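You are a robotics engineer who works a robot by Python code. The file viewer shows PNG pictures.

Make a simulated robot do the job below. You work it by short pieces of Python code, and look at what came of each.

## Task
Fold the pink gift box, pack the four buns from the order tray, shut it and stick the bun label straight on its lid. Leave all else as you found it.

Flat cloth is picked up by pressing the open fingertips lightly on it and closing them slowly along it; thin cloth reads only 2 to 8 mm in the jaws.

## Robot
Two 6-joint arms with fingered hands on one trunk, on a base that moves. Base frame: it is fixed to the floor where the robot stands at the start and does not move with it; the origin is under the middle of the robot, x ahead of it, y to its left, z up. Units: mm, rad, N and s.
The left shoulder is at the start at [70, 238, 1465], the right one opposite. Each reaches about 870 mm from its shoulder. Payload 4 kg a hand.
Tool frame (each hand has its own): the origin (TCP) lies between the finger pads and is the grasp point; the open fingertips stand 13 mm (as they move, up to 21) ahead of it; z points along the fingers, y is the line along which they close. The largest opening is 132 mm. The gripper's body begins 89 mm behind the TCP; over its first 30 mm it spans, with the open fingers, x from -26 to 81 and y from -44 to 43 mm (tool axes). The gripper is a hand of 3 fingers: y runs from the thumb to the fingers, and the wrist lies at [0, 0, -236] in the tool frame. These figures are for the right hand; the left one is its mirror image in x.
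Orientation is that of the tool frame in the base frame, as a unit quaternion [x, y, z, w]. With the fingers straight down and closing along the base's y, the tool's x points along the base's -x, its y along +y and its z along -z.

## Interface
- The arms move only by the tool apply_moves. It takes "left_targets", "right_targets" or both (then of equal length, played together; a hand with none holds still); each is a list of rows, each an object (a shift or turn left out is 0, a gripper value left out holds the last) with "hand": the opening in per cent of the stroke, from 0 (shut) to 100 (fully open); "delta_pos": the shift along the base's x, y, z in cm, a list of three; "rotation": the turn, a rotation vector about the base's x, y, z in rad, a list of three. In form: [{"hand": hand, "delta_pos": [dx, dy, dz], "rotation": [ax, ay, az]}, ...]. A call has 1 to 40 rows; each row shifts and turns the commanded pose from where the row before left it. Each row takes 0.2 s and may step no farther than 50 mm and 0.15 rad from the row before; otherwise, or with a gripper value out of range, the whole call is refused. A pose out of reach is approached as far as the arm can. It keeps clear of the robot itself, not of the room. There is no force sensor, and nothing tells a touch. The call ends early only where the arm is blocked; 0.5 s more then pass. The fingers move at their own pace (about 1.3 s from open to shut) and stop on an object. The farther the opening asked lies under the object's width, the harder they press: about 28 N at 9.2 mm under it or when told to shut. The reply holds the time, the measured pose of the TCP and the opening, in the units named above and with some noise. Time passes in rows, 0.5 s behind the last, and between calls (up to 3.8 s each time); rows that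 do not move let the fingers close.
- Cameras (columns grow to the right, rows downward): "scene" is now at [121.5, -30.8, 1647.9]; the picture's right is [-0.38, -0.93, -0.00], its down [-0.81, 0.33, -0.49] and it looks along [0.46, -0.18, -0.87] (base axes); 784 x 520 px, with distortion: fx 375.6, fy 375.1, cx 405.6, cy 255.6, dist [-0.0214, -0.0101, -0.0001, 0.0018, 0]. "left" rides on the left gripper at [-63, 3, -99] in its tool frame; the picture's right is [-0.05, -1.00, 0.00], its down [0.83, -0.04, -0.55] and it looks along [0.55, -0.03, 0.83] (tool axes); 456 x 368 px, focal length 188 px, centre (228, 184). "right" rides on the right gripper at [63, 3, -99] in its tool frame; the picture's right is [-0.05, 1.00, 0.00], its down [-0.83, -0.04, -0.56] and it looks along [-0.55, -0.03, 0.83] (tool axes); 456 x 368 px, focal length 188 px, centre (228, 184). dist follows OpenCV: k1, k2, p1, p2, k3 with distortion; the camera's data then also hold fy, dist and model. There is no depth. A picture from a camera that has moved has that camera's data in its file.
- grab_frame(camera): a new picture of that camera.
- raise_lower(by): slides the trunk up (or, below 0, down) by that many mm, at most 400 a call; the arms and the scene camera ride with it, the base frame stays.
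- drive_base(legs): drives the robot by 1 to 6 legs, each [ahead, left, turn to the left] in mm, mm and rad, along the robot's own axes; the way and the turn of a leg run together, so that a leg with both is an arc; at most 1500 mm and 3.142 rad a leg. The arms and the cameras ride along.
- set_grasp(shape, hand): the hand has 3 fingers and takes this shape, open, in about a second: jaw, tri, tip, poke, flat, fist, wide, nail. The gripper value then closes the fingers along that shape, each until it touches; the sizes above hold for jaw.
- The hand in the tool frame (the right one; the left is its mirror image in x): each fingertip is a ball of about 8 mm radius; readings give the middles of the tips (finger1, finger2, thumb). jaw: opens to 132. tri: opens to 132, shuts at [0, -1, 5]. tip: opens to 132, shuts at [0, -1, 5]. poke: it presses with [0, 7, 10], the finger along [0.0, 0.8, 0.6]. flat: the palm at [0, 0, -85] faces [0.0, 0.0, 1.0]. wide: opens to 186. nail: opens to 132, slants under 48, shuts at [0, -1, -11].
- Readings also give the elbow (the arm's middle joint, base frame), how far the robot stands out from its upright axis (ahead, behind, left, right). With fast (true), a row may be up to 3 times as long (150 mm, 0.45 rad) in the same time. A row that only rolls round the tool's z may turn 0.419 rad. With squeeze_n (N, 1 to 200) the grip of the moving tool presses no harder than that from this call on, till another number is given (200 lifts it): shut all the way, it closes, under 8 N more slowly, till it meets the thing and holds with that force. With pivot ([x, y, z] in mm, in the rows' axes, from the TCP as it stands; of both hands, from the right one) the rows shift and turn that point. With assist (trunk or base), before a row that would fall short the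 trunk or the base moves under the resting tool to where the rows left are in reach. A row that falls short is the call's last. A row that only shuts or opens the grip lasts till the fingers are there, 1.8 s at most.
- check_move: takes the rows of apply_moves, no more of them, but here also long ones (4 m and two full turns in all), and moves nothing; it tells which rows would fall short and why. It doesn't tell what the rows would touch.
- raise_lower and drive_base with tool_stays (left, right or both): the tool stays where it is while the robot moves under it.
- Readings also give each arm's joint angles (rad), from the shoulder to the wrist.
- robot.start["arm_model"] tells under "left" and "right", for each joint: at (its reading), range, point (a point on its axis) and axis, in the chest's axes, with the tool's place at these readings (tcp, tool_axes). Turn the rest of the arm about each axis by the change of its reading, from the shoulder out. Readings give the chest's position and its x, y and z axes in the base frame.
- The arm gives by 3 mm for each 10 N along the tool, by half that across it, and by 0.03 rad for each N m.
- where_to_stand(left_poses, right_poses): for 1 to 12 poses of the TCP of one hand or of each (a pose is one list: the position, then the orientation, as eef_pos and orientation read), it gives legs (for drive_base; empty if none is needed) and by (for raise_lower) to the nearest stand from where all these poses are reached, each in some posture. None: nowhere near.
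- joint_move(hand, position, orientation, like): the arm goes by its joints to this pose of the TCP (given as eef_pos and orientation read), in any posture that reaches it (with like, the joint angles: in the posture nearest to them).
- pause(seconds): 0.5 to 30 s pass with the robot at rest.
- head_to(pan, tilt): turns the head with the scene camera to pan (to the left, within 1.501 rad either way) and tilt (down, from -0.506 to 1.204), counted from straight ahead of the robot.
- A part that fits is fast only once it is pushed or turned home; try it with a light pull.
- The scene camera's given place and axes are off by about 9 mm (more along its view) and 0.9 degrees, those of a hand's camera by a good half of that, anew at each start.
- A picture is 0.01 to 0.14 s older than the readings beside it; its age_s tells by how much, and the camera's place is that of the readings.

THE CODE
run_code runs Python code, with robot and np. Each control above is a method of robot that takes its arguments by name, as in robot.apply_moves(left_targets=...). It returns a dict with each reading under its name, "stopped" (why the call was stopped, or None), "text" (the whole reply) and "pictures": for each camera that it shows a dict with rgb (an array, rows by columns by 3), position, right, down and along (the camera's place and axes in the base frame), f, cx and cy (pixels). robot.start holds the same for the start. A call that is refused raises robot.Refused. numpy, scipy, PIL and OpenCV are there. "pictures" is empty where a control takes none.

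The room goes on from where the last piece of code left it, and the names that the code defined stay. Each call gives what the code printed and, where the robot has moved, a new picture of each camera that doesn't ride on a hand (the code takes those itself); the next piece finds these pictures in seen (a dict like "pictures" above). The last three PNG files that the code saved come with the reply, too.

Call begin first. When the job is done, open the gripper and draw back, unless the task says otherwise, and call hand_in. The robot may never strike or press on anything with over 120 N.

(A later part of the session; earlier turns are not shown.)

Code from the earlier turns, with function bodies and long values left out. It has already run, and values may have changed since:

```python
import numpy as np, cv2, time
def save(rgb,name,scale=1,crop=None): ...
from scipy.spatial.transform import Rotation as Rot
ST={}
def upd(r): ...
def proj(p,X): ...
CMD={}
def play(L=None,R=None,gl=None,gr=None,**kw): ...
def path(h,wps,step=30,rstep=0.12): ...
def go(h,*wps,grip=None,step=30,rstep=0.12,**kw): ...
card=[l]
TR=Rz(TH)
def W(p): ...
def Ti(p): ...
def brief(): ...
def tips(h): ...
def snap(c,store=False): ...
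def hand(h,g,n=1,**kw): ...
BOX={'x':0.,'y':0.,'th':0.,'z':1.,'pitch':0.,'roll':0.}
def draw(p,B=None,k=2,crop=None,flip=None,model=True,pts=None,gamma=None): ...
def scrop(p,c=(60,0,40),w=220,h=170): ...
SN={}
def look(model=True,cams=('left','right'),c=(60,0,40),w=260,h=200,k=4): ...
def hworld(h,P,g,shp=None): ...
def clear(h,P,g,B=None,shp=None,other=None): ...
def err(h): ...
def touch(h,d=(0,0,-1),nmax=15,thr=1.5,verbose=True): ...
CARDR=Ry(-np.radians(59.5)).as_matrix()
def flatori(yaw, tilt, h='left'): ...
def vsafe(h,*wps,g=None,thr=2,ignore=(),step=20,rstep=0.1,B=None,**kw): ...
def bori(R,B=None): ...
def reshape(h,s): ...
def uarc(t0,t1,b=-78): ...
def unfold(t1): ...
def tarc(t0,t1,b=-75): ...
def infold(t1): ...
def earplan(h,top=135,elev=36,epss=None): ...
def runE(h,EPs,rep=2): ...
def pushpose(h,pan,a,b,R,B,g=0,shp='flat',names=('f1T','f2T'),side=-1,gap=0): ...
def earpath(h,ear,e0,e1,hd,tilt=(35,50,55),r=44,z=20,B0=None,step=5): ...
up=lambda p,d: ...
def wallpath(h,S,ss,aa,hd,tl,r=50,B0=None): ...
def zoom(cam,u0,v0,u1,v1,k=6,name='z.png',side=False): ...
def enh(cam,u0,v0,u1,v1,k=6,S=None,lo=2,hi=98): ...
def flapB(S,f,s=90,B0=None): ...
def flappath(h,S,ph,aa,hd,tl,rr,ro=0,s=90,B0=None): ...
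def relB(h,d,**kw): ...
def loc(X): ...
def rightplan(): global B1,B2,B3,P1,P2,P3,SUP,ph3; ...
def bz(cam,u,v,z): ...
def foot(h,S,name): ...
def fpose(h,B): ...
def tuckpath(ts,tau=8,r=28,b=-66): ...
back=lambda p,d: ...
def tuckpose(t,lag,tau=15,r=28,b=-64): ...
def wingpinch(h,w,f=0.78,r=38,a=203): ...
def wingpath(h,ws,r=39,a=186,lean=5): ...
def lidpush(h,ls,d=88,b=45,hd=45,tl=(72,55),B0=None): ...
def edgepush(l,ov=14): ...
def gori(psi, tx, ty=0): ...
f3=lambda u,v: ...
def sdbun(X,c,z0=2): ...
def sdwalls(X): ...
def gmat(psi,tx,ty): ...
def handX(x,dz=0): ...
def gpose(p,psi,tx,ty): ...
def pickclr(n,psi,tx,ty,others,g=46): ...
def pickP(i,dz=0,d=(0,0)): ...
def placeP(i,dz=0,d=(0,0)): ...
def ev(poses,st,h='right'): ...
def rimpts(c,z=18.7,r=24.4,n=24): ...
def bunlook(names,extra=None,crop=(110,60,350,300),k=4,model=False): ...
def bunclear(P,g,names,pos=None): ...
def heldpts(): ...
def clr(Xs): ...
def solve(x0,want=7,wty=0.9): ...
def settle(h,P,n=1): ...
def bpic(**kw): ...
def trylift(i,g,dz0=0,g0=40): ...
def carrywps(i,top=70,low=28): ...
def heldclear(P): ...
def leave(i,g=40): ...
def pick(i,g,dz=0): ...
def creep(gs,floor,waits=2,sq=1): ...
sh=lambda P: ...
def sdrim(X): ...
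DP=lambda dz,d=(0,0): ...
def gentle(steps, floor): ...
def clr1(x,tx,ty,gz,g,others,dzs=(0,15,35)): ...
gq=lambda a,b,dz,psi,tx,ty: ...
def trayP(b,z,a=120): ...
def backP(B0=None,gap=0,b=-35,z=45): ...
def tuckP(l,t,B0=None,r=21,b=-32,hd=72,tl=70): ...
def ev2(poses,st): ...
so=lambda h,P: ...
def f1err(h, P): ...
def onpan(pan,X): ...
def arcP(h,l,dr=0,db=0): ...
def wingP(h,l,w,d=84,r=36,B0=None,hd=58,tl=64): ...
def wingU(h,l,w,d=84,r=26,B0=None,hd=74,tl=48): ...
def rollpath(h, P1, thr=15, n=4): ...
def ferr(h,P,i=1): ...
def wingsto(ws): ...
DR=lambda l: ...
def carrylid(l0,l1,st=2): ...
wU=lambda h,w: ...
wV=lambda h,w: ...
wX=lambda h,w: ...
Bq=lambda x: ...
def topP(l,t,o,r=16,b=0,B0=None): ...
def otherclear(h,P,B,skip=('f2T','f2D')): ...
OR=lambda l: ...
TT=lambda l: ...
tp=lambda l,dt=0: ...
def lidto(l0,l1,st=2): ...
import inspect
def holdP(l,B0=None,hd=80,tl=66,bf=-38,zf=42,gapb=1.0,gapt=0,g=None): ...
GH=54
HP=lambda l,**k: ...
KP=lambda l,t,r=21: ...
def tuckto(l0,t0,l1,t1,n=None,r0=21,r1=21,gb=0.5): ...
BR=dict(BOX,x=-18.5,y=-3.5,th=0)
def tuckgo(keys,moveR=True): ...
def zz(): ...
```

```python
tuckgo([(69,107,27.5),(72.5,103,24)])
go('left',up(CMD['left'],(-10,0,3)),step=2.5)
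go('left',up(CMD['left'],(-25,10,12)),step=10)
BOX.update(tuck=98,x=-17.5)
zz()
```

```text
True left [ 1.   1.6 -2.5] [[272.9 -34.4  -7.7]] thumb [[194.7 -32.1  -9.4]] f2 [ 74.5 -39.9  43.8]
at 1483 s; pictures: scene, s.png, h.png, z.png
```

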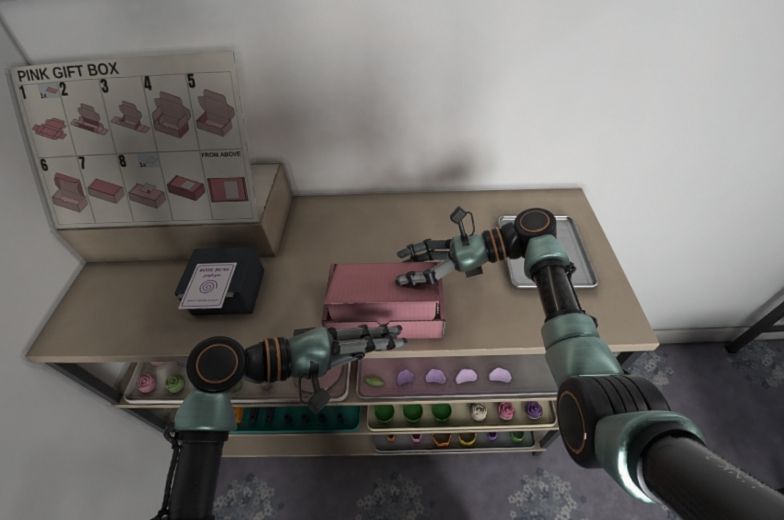

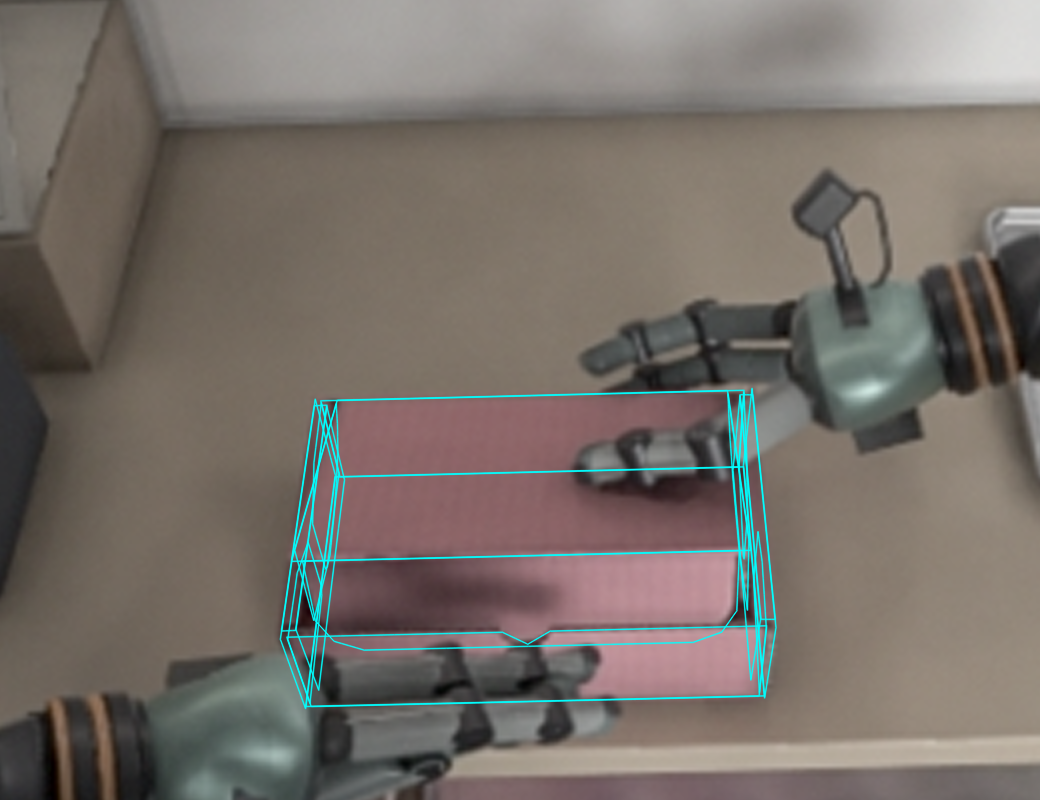

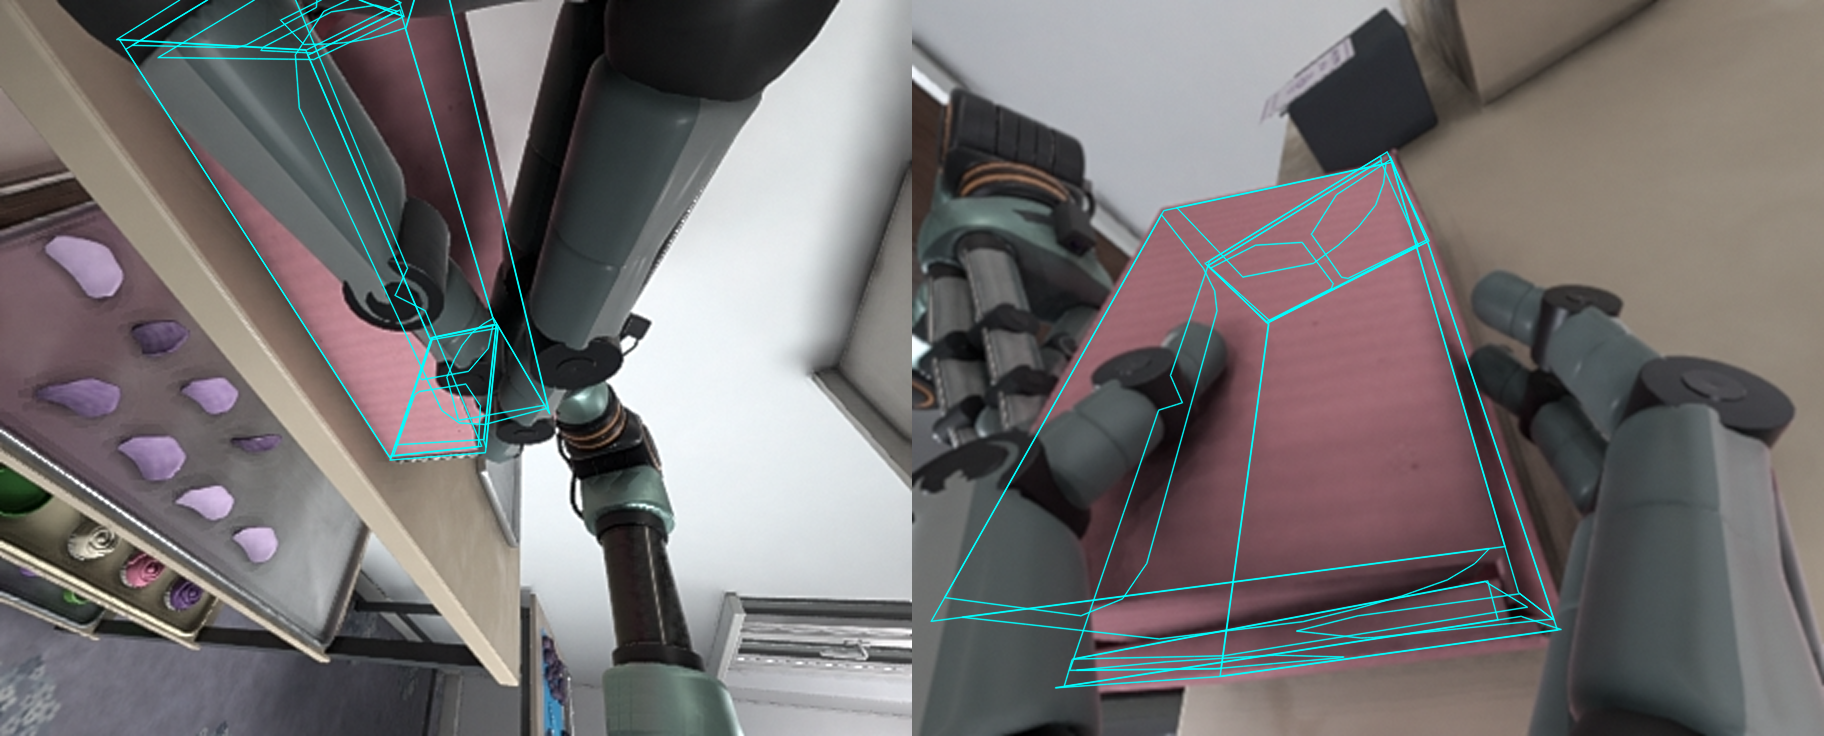

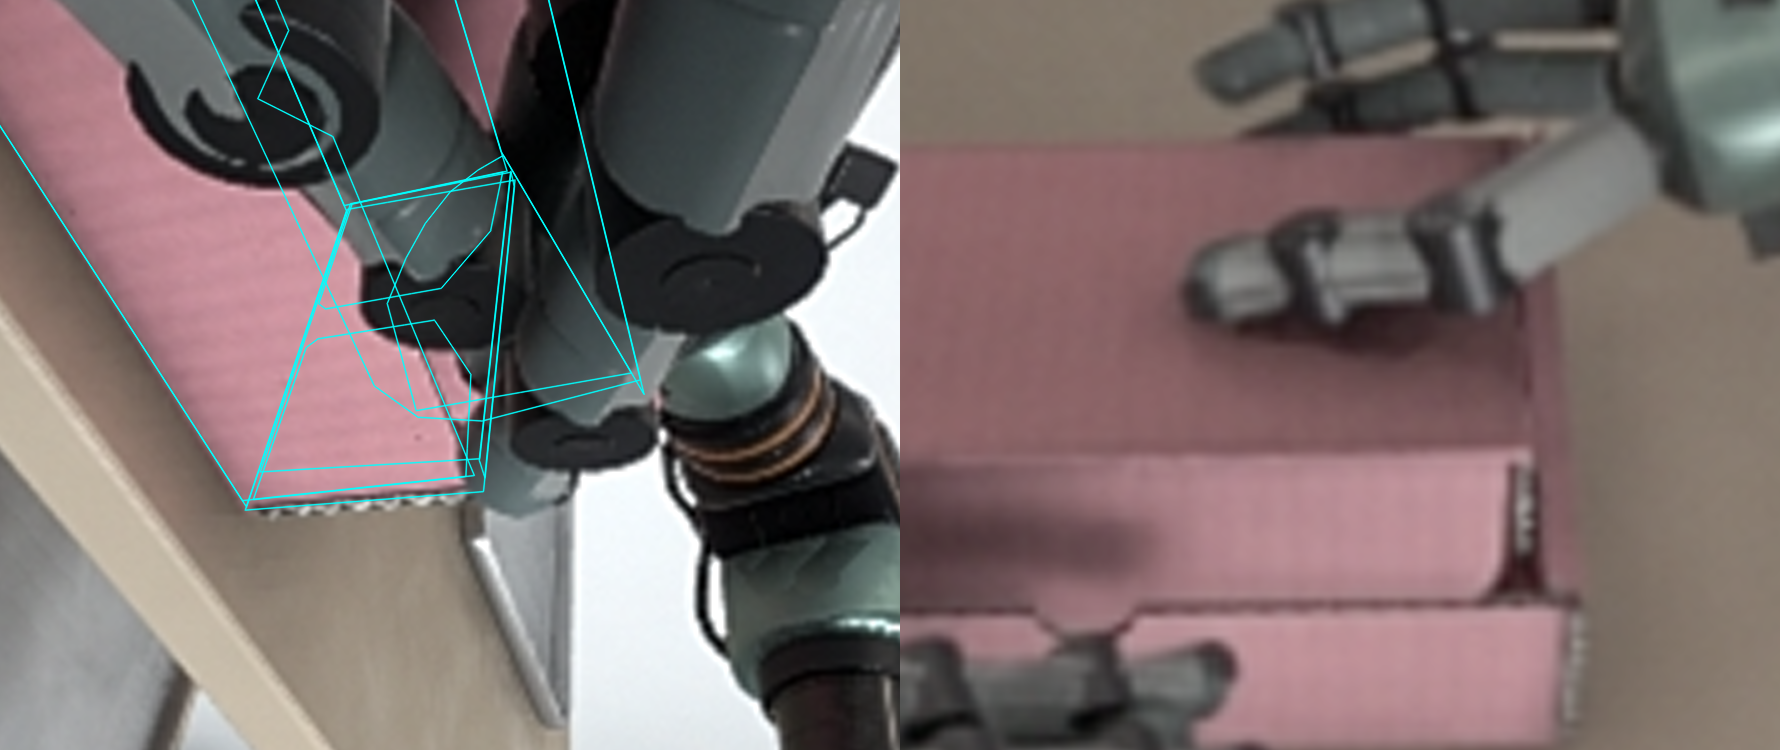

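```python
go('left',up(CMD['left'],(0,60,50)),step=20)
ls=np.linspace(73.5,87,12)
play(R=[so('right',HP(l,B0=BR,gapb=0.5,gapt=0.7)) for l in ls]);hand('right',None,1)
BOX.update(lid=86,tuck=91)
print(onpan('lid',tips('right')[2]),err('right'),ST['right_fingertips'])
look()
save(draw(SN['scene'],k=6,crop=scrop(SN['scene'],(-10,0,40),170,130),model=False),'z.png')
```

```text
[[199.6 -37.9  -9.4]] [-2.27 -0.85  3.69] [[11.5, 43.0, 4.9], [-11.8, 44.0, 4.7], [-0.6, -44.1, 5.2]]
at 1487 s; pictures: scene, s.png, h.png, z.png
```

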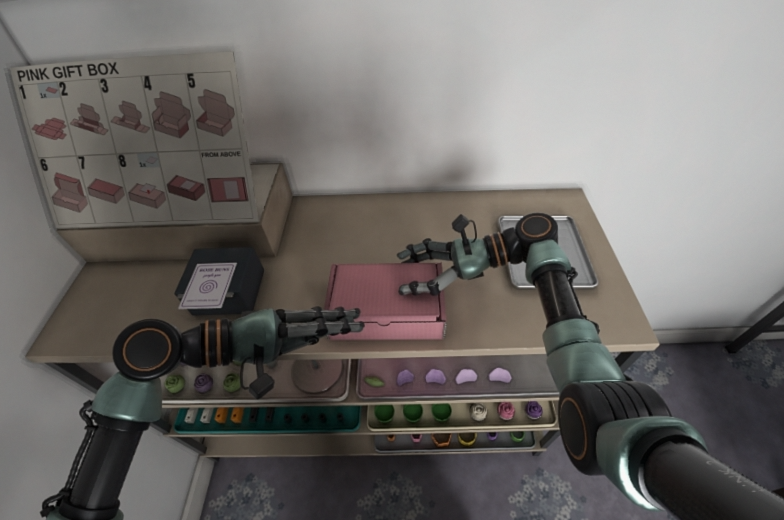

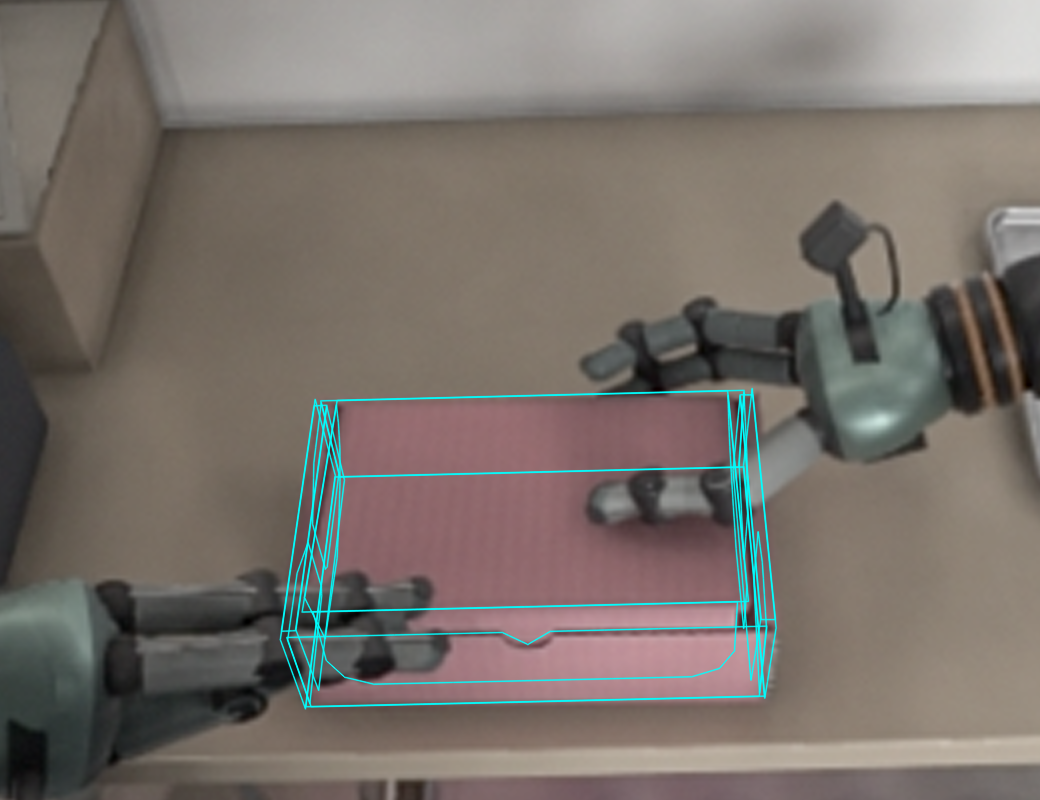

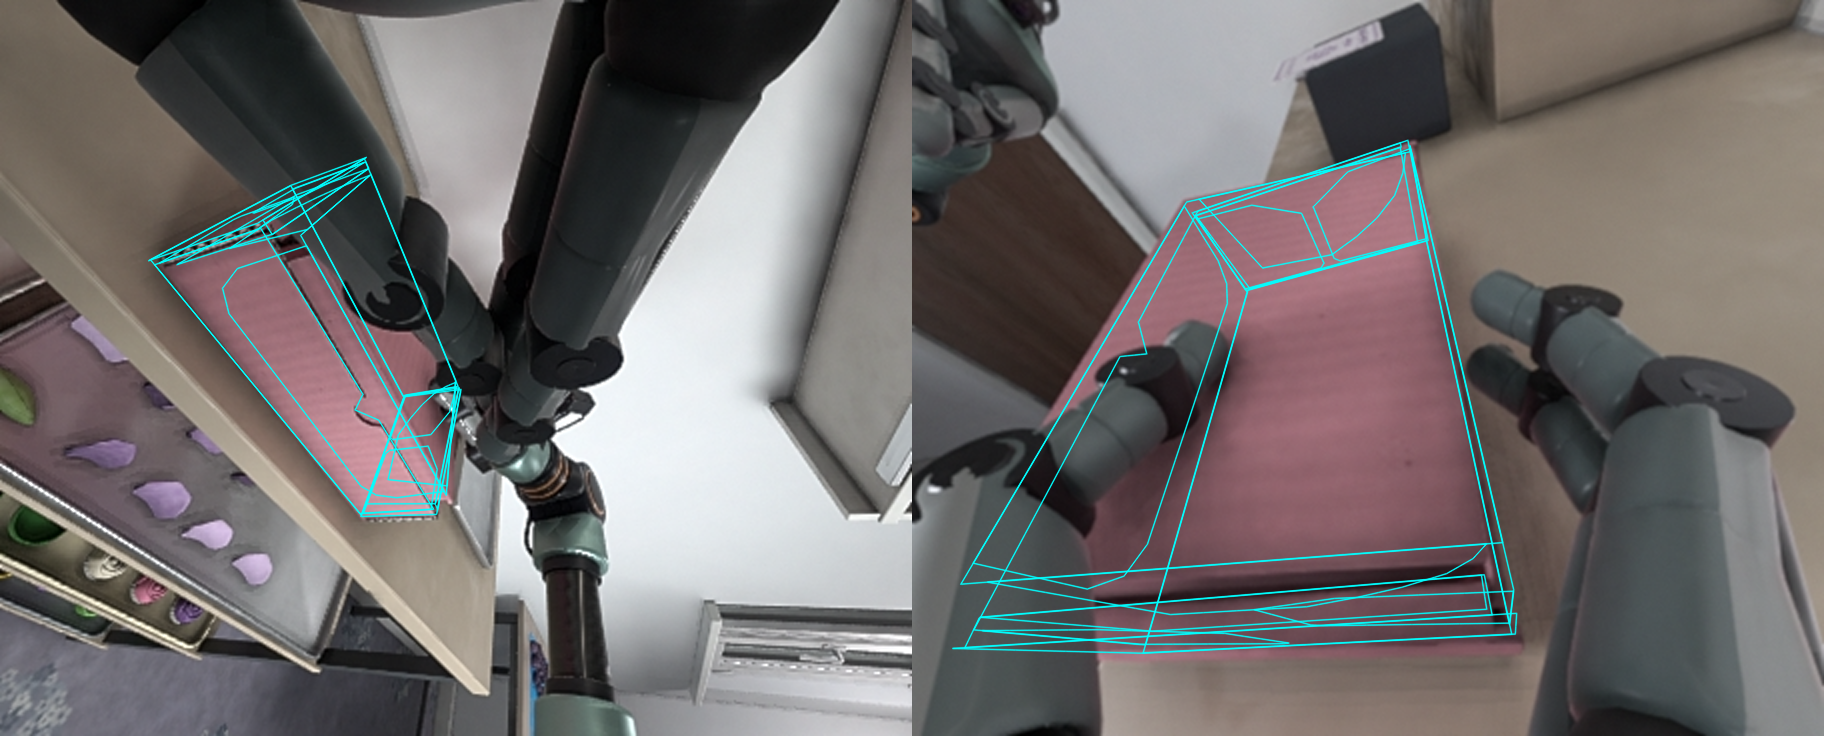

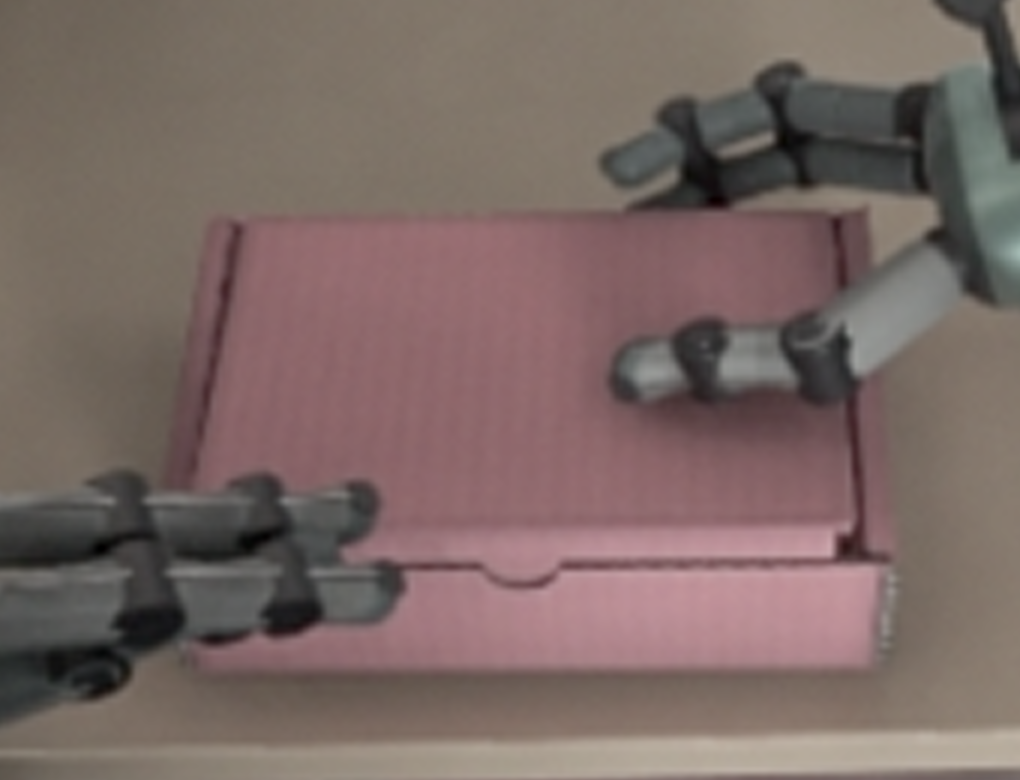

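```python
BOX.update(x=-18.5,y=-6)
Rp=bori(flatori(-82,48))
Pp=pushpose('left','lid',122.5+100,3,Rp,BOX,gap=8)
print({k:(round(v[0],1),v[1]) for k,v in clear('left',up(Pp,(0,0,-20)),0,dict(BOX,lid=90),other=hworld('right',CMD['right'],GH)).items() if v[0]<25})
vsafe('left',up(Pp,(0,0,35)),Pp,thr=3)
print(loc(tips('left')).round(1))
go('left',up(Pp,(0,0,-9)),step=3)
print(touch('left',(0,0,-1),nmax=14,thr=3.0))
look()
save(draw(SN['scene'],k=6,crop=scrop(SN['scene'],(-10,0,40),170,130),model=False),'z.png')
```

```text
{'F': (13.0, 'f1T'), 'eFL': (24.1, 'thP'), 'lid': (-4.2, 'f1T'), 'wL': (17.4, 'thP'), 'tuck': (6.0, 'f1T'), 'sL': (20.1, 'thP'), 'pL': (19.1, 'thP'), 'iL': (19.1, 'thP')}
left n 7 ikerr 0.0 margin [1.07 0.2  0.39 1.54 0.16 1.9 ] dq 0.14 qend [ 0.24  0.02  1.82  0.87 -1.79 -1.1 ] {}
[[-46.6   4.4  84.2]
 [-21.6   8.   84.1]
 [-35.2  15.8  92.9]]
  [-54.6  25.1  69.9] e 0.9 tips [0.9 0.9 0.9] [76.1 75.7 83.7]
  [-54.6  25.1  68.9] e 1.3 tips [1.3 1.3 1.3] [75.5 75.1 83.1]
  [-54.6  25.1  67.9] e 0.2 tips [0.2 0.2 0.2] [73.4 73.  81. ]
  [-54.6  25.1  66.9] e 1.2 tips [1.2 1.2 1.2] [73.4 73.  81. ]
  [-54.6  25.1  65.9] e -0.7 tips [-0.7 -0.7 -0.7] [70.5 70.1 78.1]
  [-54.6  25.1  64.9] e 0.8 tips [0.8 0.8 0.8] [71.  70.6 78.6]
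  [-54.6  25.1  63.9] e -0.7 tips [-0.7 -0.7 -0.7] [68.5 68.1 76.1]
  [-54.6  25.1  62.9] e -0.7 tips [-0.7 -0.7 -0.7] [67.5 67.1 75.1]
  [-54.6  25.1  61.9] e -0.9 tips [-0.9 -0.9 -0.9] [66.3 65.9 73.9]
  [-54.6  25.1  60.9] e 0.1 tips [0.1 0.1 0.1] [66.3 65.9 73.9]
  [-54.6  25.1  59.9] e 0.7 tips [0.7 0.7 0.7] [65.9 65.5 73.5]
  [-54.6  25.1  58.9] e 0.5 tips [0.5 0.6 0.5] [64.8 64.4 72.3]
  [-54.6  25.1  57.9] e 1.5 tips [1.5 1.6 1.5] [64.8 64.4 72.3]
  [-54.6  25.1  56.9] e 2.0 tips [2.1 2.8 2.1] [64.3 64.6 71.8]
False
at 1497 s; pictures: scene, s.png, h.png, z.png
```

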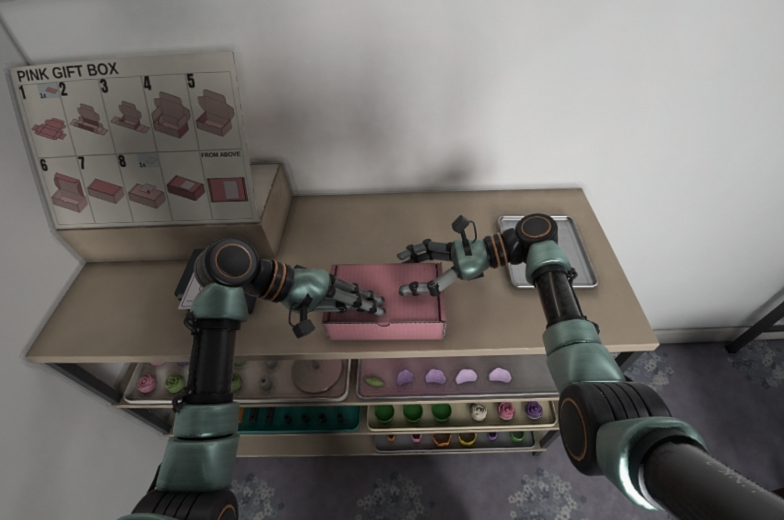

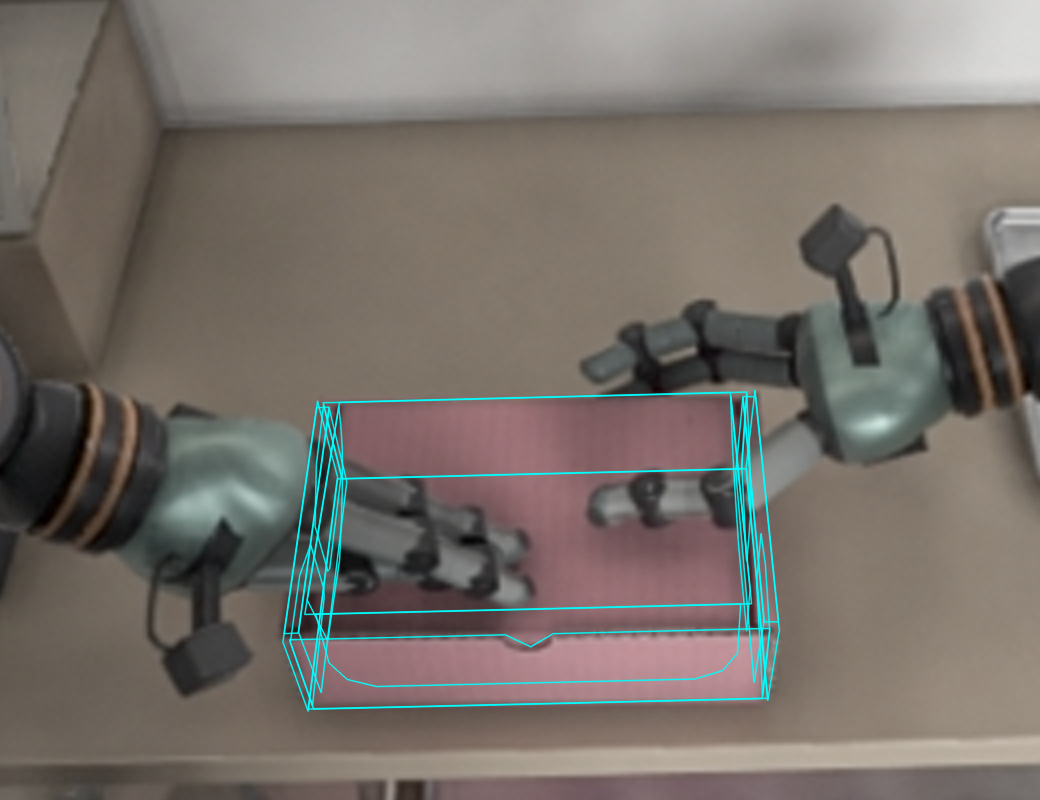

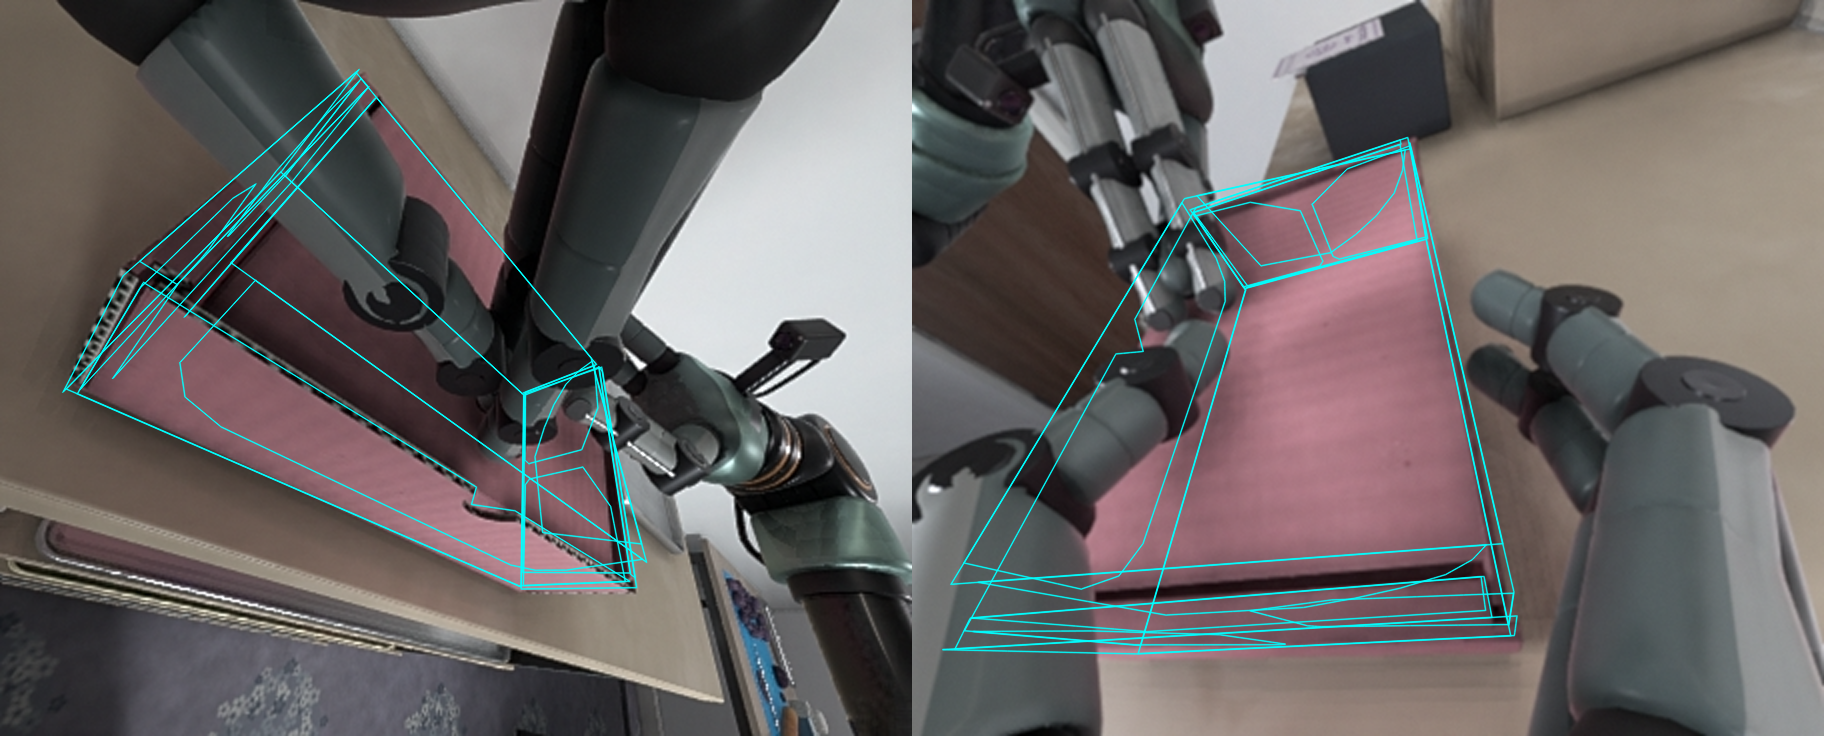

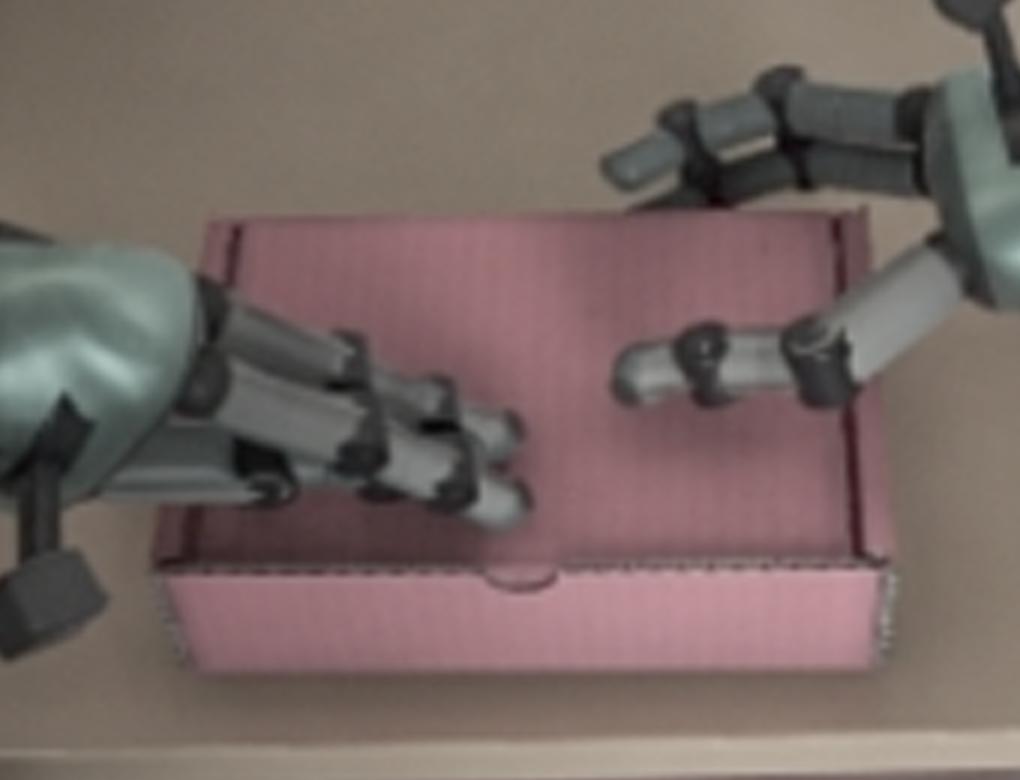

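```python
BOX.update(lid=90,tuck=90,y=-4.5)
go('right',up(CMD['right'],(6,0,12)),step=4)
go('left',up(CMD['left'],(0,0,14)),step=3)
play(L=path('left',[up(CMD['left'],(-20,60,70))],15),R=path('right',[up(CMD['right'],(8,-110,50))],15))
upd(robot.pause(seconds=4))
look()
save(draw(SN['scene'],k=6,crop=scrop(SN['scene'],(-10,0,40),170,130),model=False),'z.png')
```

```text
at 1505 s; pictures: scene, s.png, h.png, z.png
```

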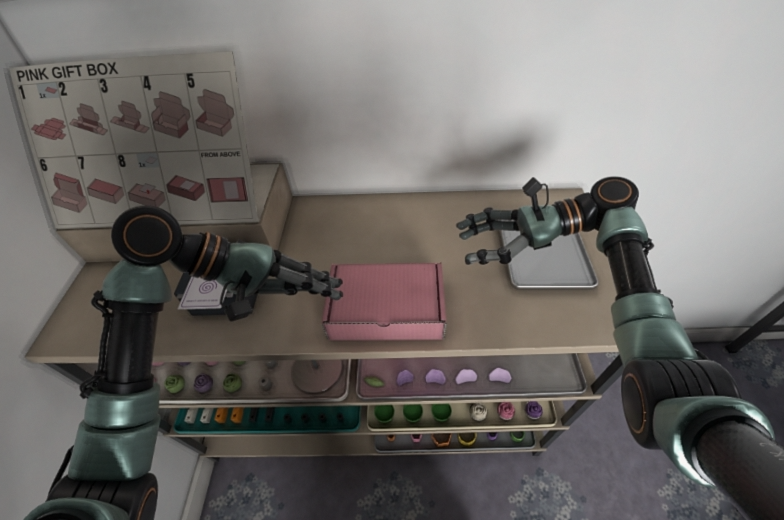

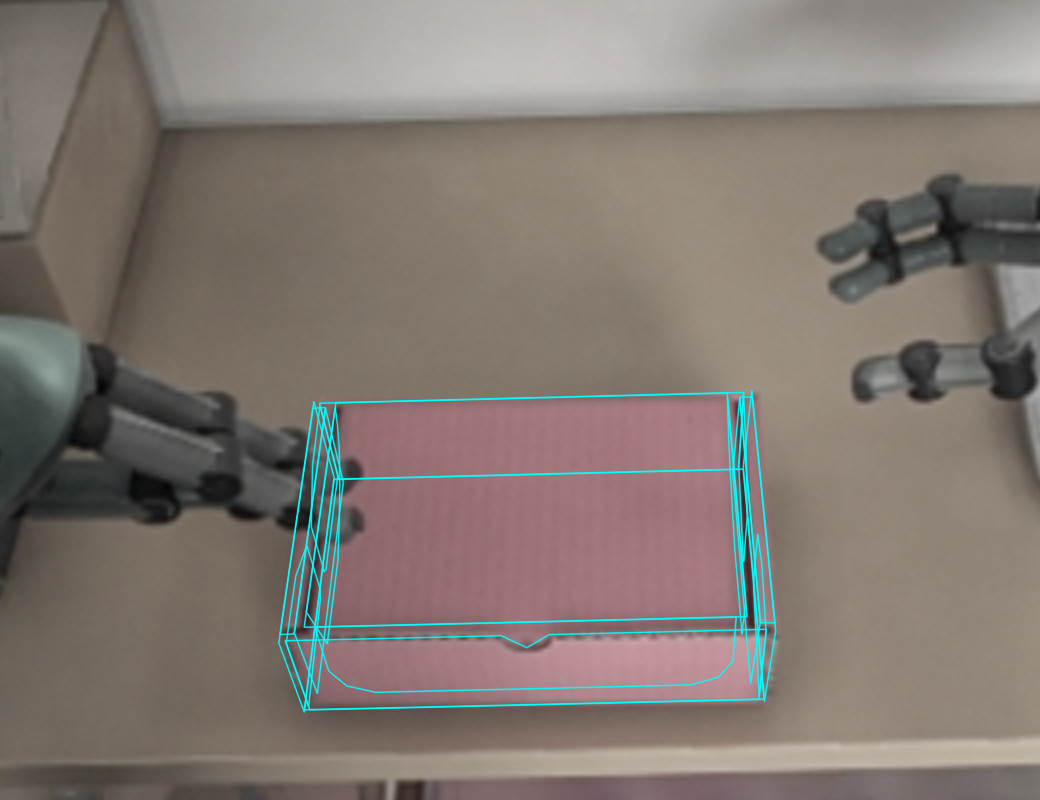

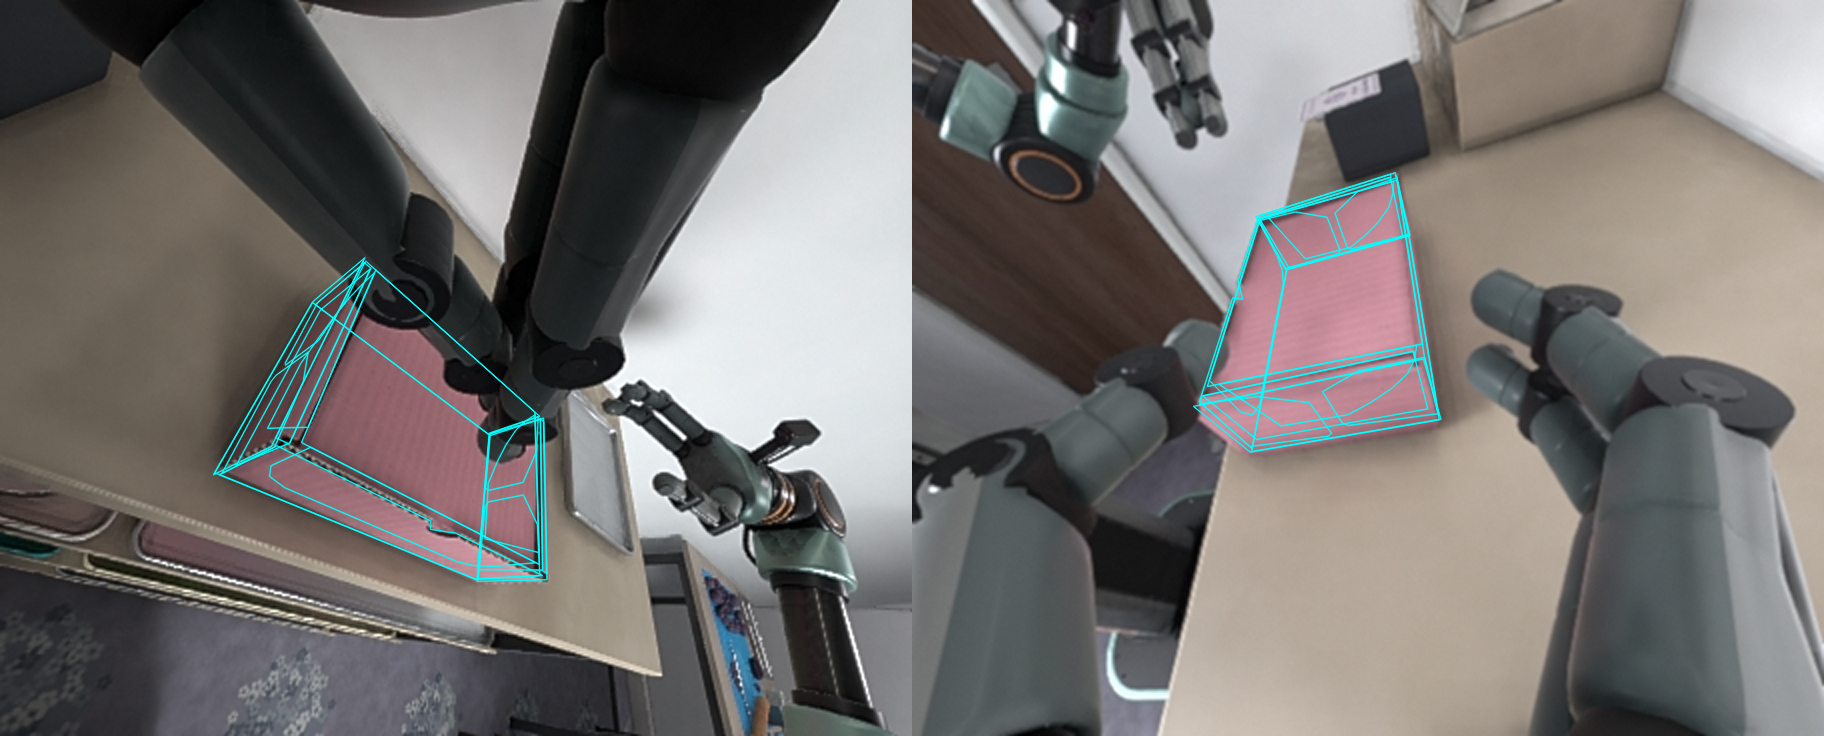

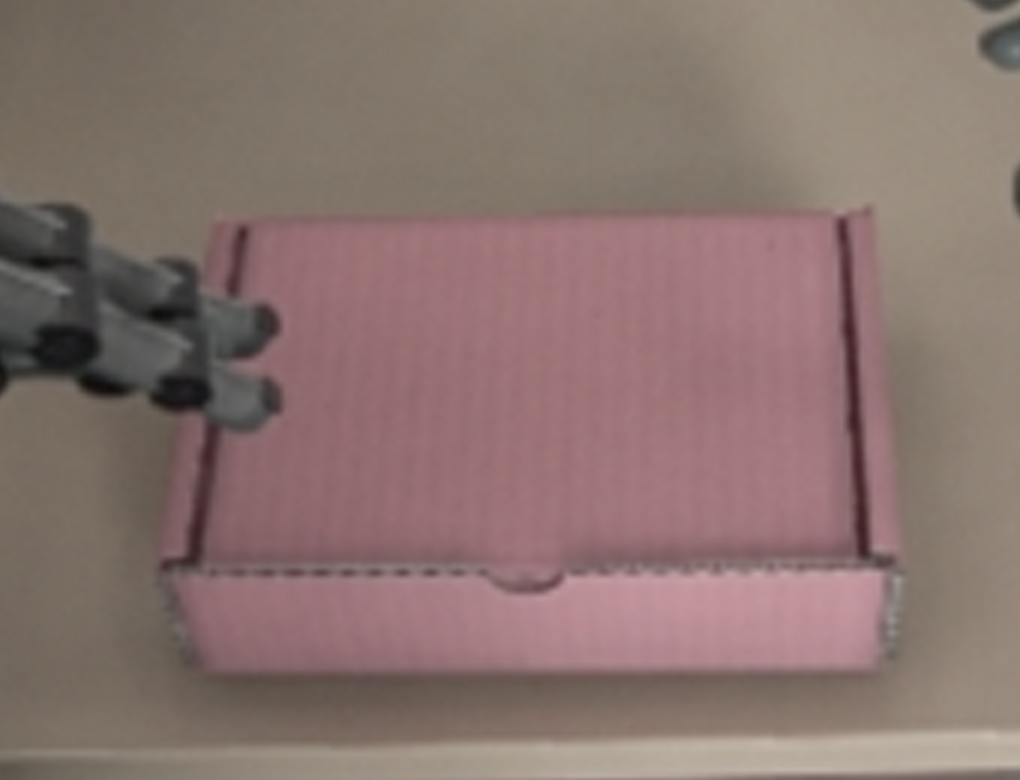

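```python
print(type(card), CARDR if not hasattr(CARDR,'shape') else CARDR.round(2))
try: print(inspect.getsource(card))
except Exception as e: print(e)
vsafe('left',up(CMD['left'],(-20,30,70)),thr=10)
reshape('left','jaw')
hand('left',100,1,squeeze_n=200)
def campose(h,c,tgt,upv):
    # tool pose that puts the hand camera at c (T) looking at tgt, tool camera side toward upv
    sx=-1 if h=='left' else 1
    al=np.array([-0.55*sx,-0.03,0.83]);al/=np.linalg.norm(al);d=np.array(tgt,float)-c;d/=np.linalg.norm(d)
    Rt=Rot.align_vectors([d,upv],[al,[sx,0,0]],weights=[1e4,1])[0];R=TR*Rt
    return (W(c)-R.apply([63*sx,3,-99]),R)
tgt=np.array([135+0.507*70,330,115+0.862*70])
for upv in ([0,-1,0],[0,-1,-0.5],[0,0,1],[0,1,0],[0,-1,1]):
  for c in ([10,300,250],[20,280,230]):
    P=campose('left',np.array(c,float),tgt,np.array(upv,float))
    print(upv,c,Ti(P[0]).round(),ev([P],(-545,-44,421,0),'left'),min(clear('left',P,100).items(),key=lambda x:x[1][0]))
brief()
```

```text
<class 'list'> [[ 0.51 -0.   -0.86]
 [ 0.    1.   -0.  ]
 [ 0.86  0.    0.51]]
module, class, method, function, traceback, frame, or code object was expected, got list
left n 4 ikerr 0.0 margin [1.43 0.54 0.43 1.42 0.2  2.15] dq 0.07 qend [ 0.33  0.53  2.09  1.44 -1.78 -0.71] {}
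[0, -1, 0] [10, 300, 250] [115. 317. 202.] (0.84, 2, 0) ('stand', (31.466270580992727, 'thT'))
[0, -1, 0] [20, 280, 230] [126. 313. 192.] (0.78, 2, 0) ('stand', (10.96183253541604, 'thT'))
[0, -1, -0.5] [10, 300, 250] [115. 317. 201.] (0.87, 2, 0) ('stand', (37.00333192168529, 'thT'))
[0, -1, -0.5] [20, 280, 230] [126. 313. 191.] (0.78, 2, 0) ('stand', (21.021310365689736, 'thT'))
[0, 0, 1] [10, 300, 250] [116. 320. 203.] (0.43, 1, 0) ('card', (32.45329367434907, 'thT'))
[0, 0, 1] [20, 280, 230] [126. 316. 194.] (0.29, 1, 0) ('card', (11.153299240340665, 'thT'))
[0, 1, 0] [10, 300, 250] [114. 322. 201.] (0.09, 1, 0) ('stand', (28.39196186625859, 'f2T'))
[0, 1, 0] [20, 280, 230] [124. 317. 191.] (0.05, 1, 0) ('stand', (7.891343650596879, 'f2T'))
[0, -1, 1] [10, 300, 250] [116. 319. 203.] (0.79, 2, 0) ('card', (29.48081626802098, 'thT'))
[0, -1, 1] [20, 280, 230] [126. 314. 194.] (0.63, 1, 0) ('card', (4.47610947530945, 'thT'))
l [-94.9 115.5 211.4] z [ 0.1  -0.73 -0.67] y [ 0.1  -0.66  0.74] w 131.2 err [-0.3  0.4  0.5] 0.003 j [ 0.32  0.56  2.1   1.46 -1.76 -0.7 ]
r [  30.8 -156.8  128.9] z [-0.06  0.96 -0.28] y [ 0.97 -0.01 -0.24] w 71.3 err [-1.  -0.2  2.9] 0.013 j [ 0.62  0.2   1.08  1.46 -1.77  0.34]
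at 1509 s; pictures: scene
```

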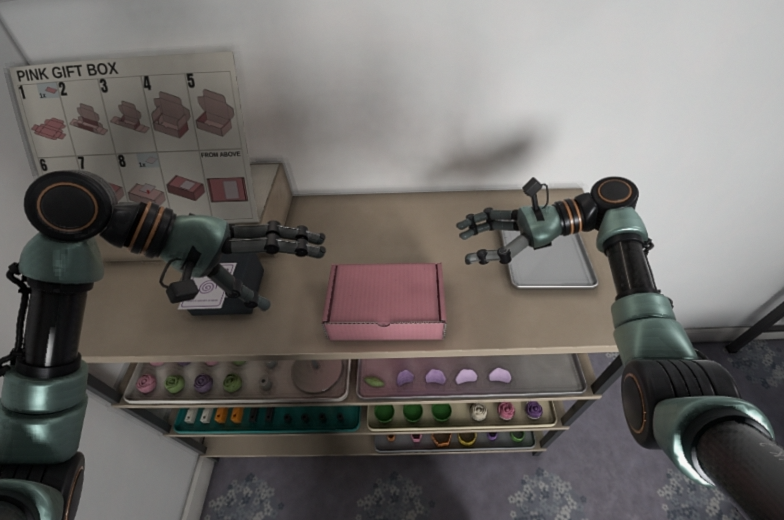

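```python
P=campose('left',np.array([10,300,250.]),tgt,np.array([0,-1,0.]))
vsafe('left',up(P,(-90,-40,20)),P,thr=20)
print(Ti(ST['left_elbow']).round() if 'left_elbow' in ST else [k for k in ST if 'elbow' in k])
hand('left',None,1)
pc=snap('left')
def cardrect(p,b0=480,b1=225,s0=-10,s1=160,res=0.16):
    s=np.arange(s1,s0,-res);b=np.arange(b0,b1,-res);S,Bb=np.meshgrid(s,b,indexing='ij')
    X=W(np.stack([135+0.5075*S,Bb,115+0.8616*S],-1).reshape(-1,3));uv=proj(p,X).astype(np.float32)
    return cv2.remap(np.ascontiguousarray(p['rgb']),uv[:,0].reshape(S.shape),uv[:,1].reshape(S.shape),cv2.INTER_CUBIC)
save(cardrect(pc),'c.png');save(draw(pc,k=3,model=False),'h.png')
```

```text
left n 18 ikerr 0.2 margin [0.93 0.82 0.41 1.19 0.38 2.32] dq 0.26 qend [ 0.24  0.78  1.68  1.29 -0.76 -0.32] {}
[-397.  426.  212.]
at 1514 s; pictures: scene, c.png, h.png
```

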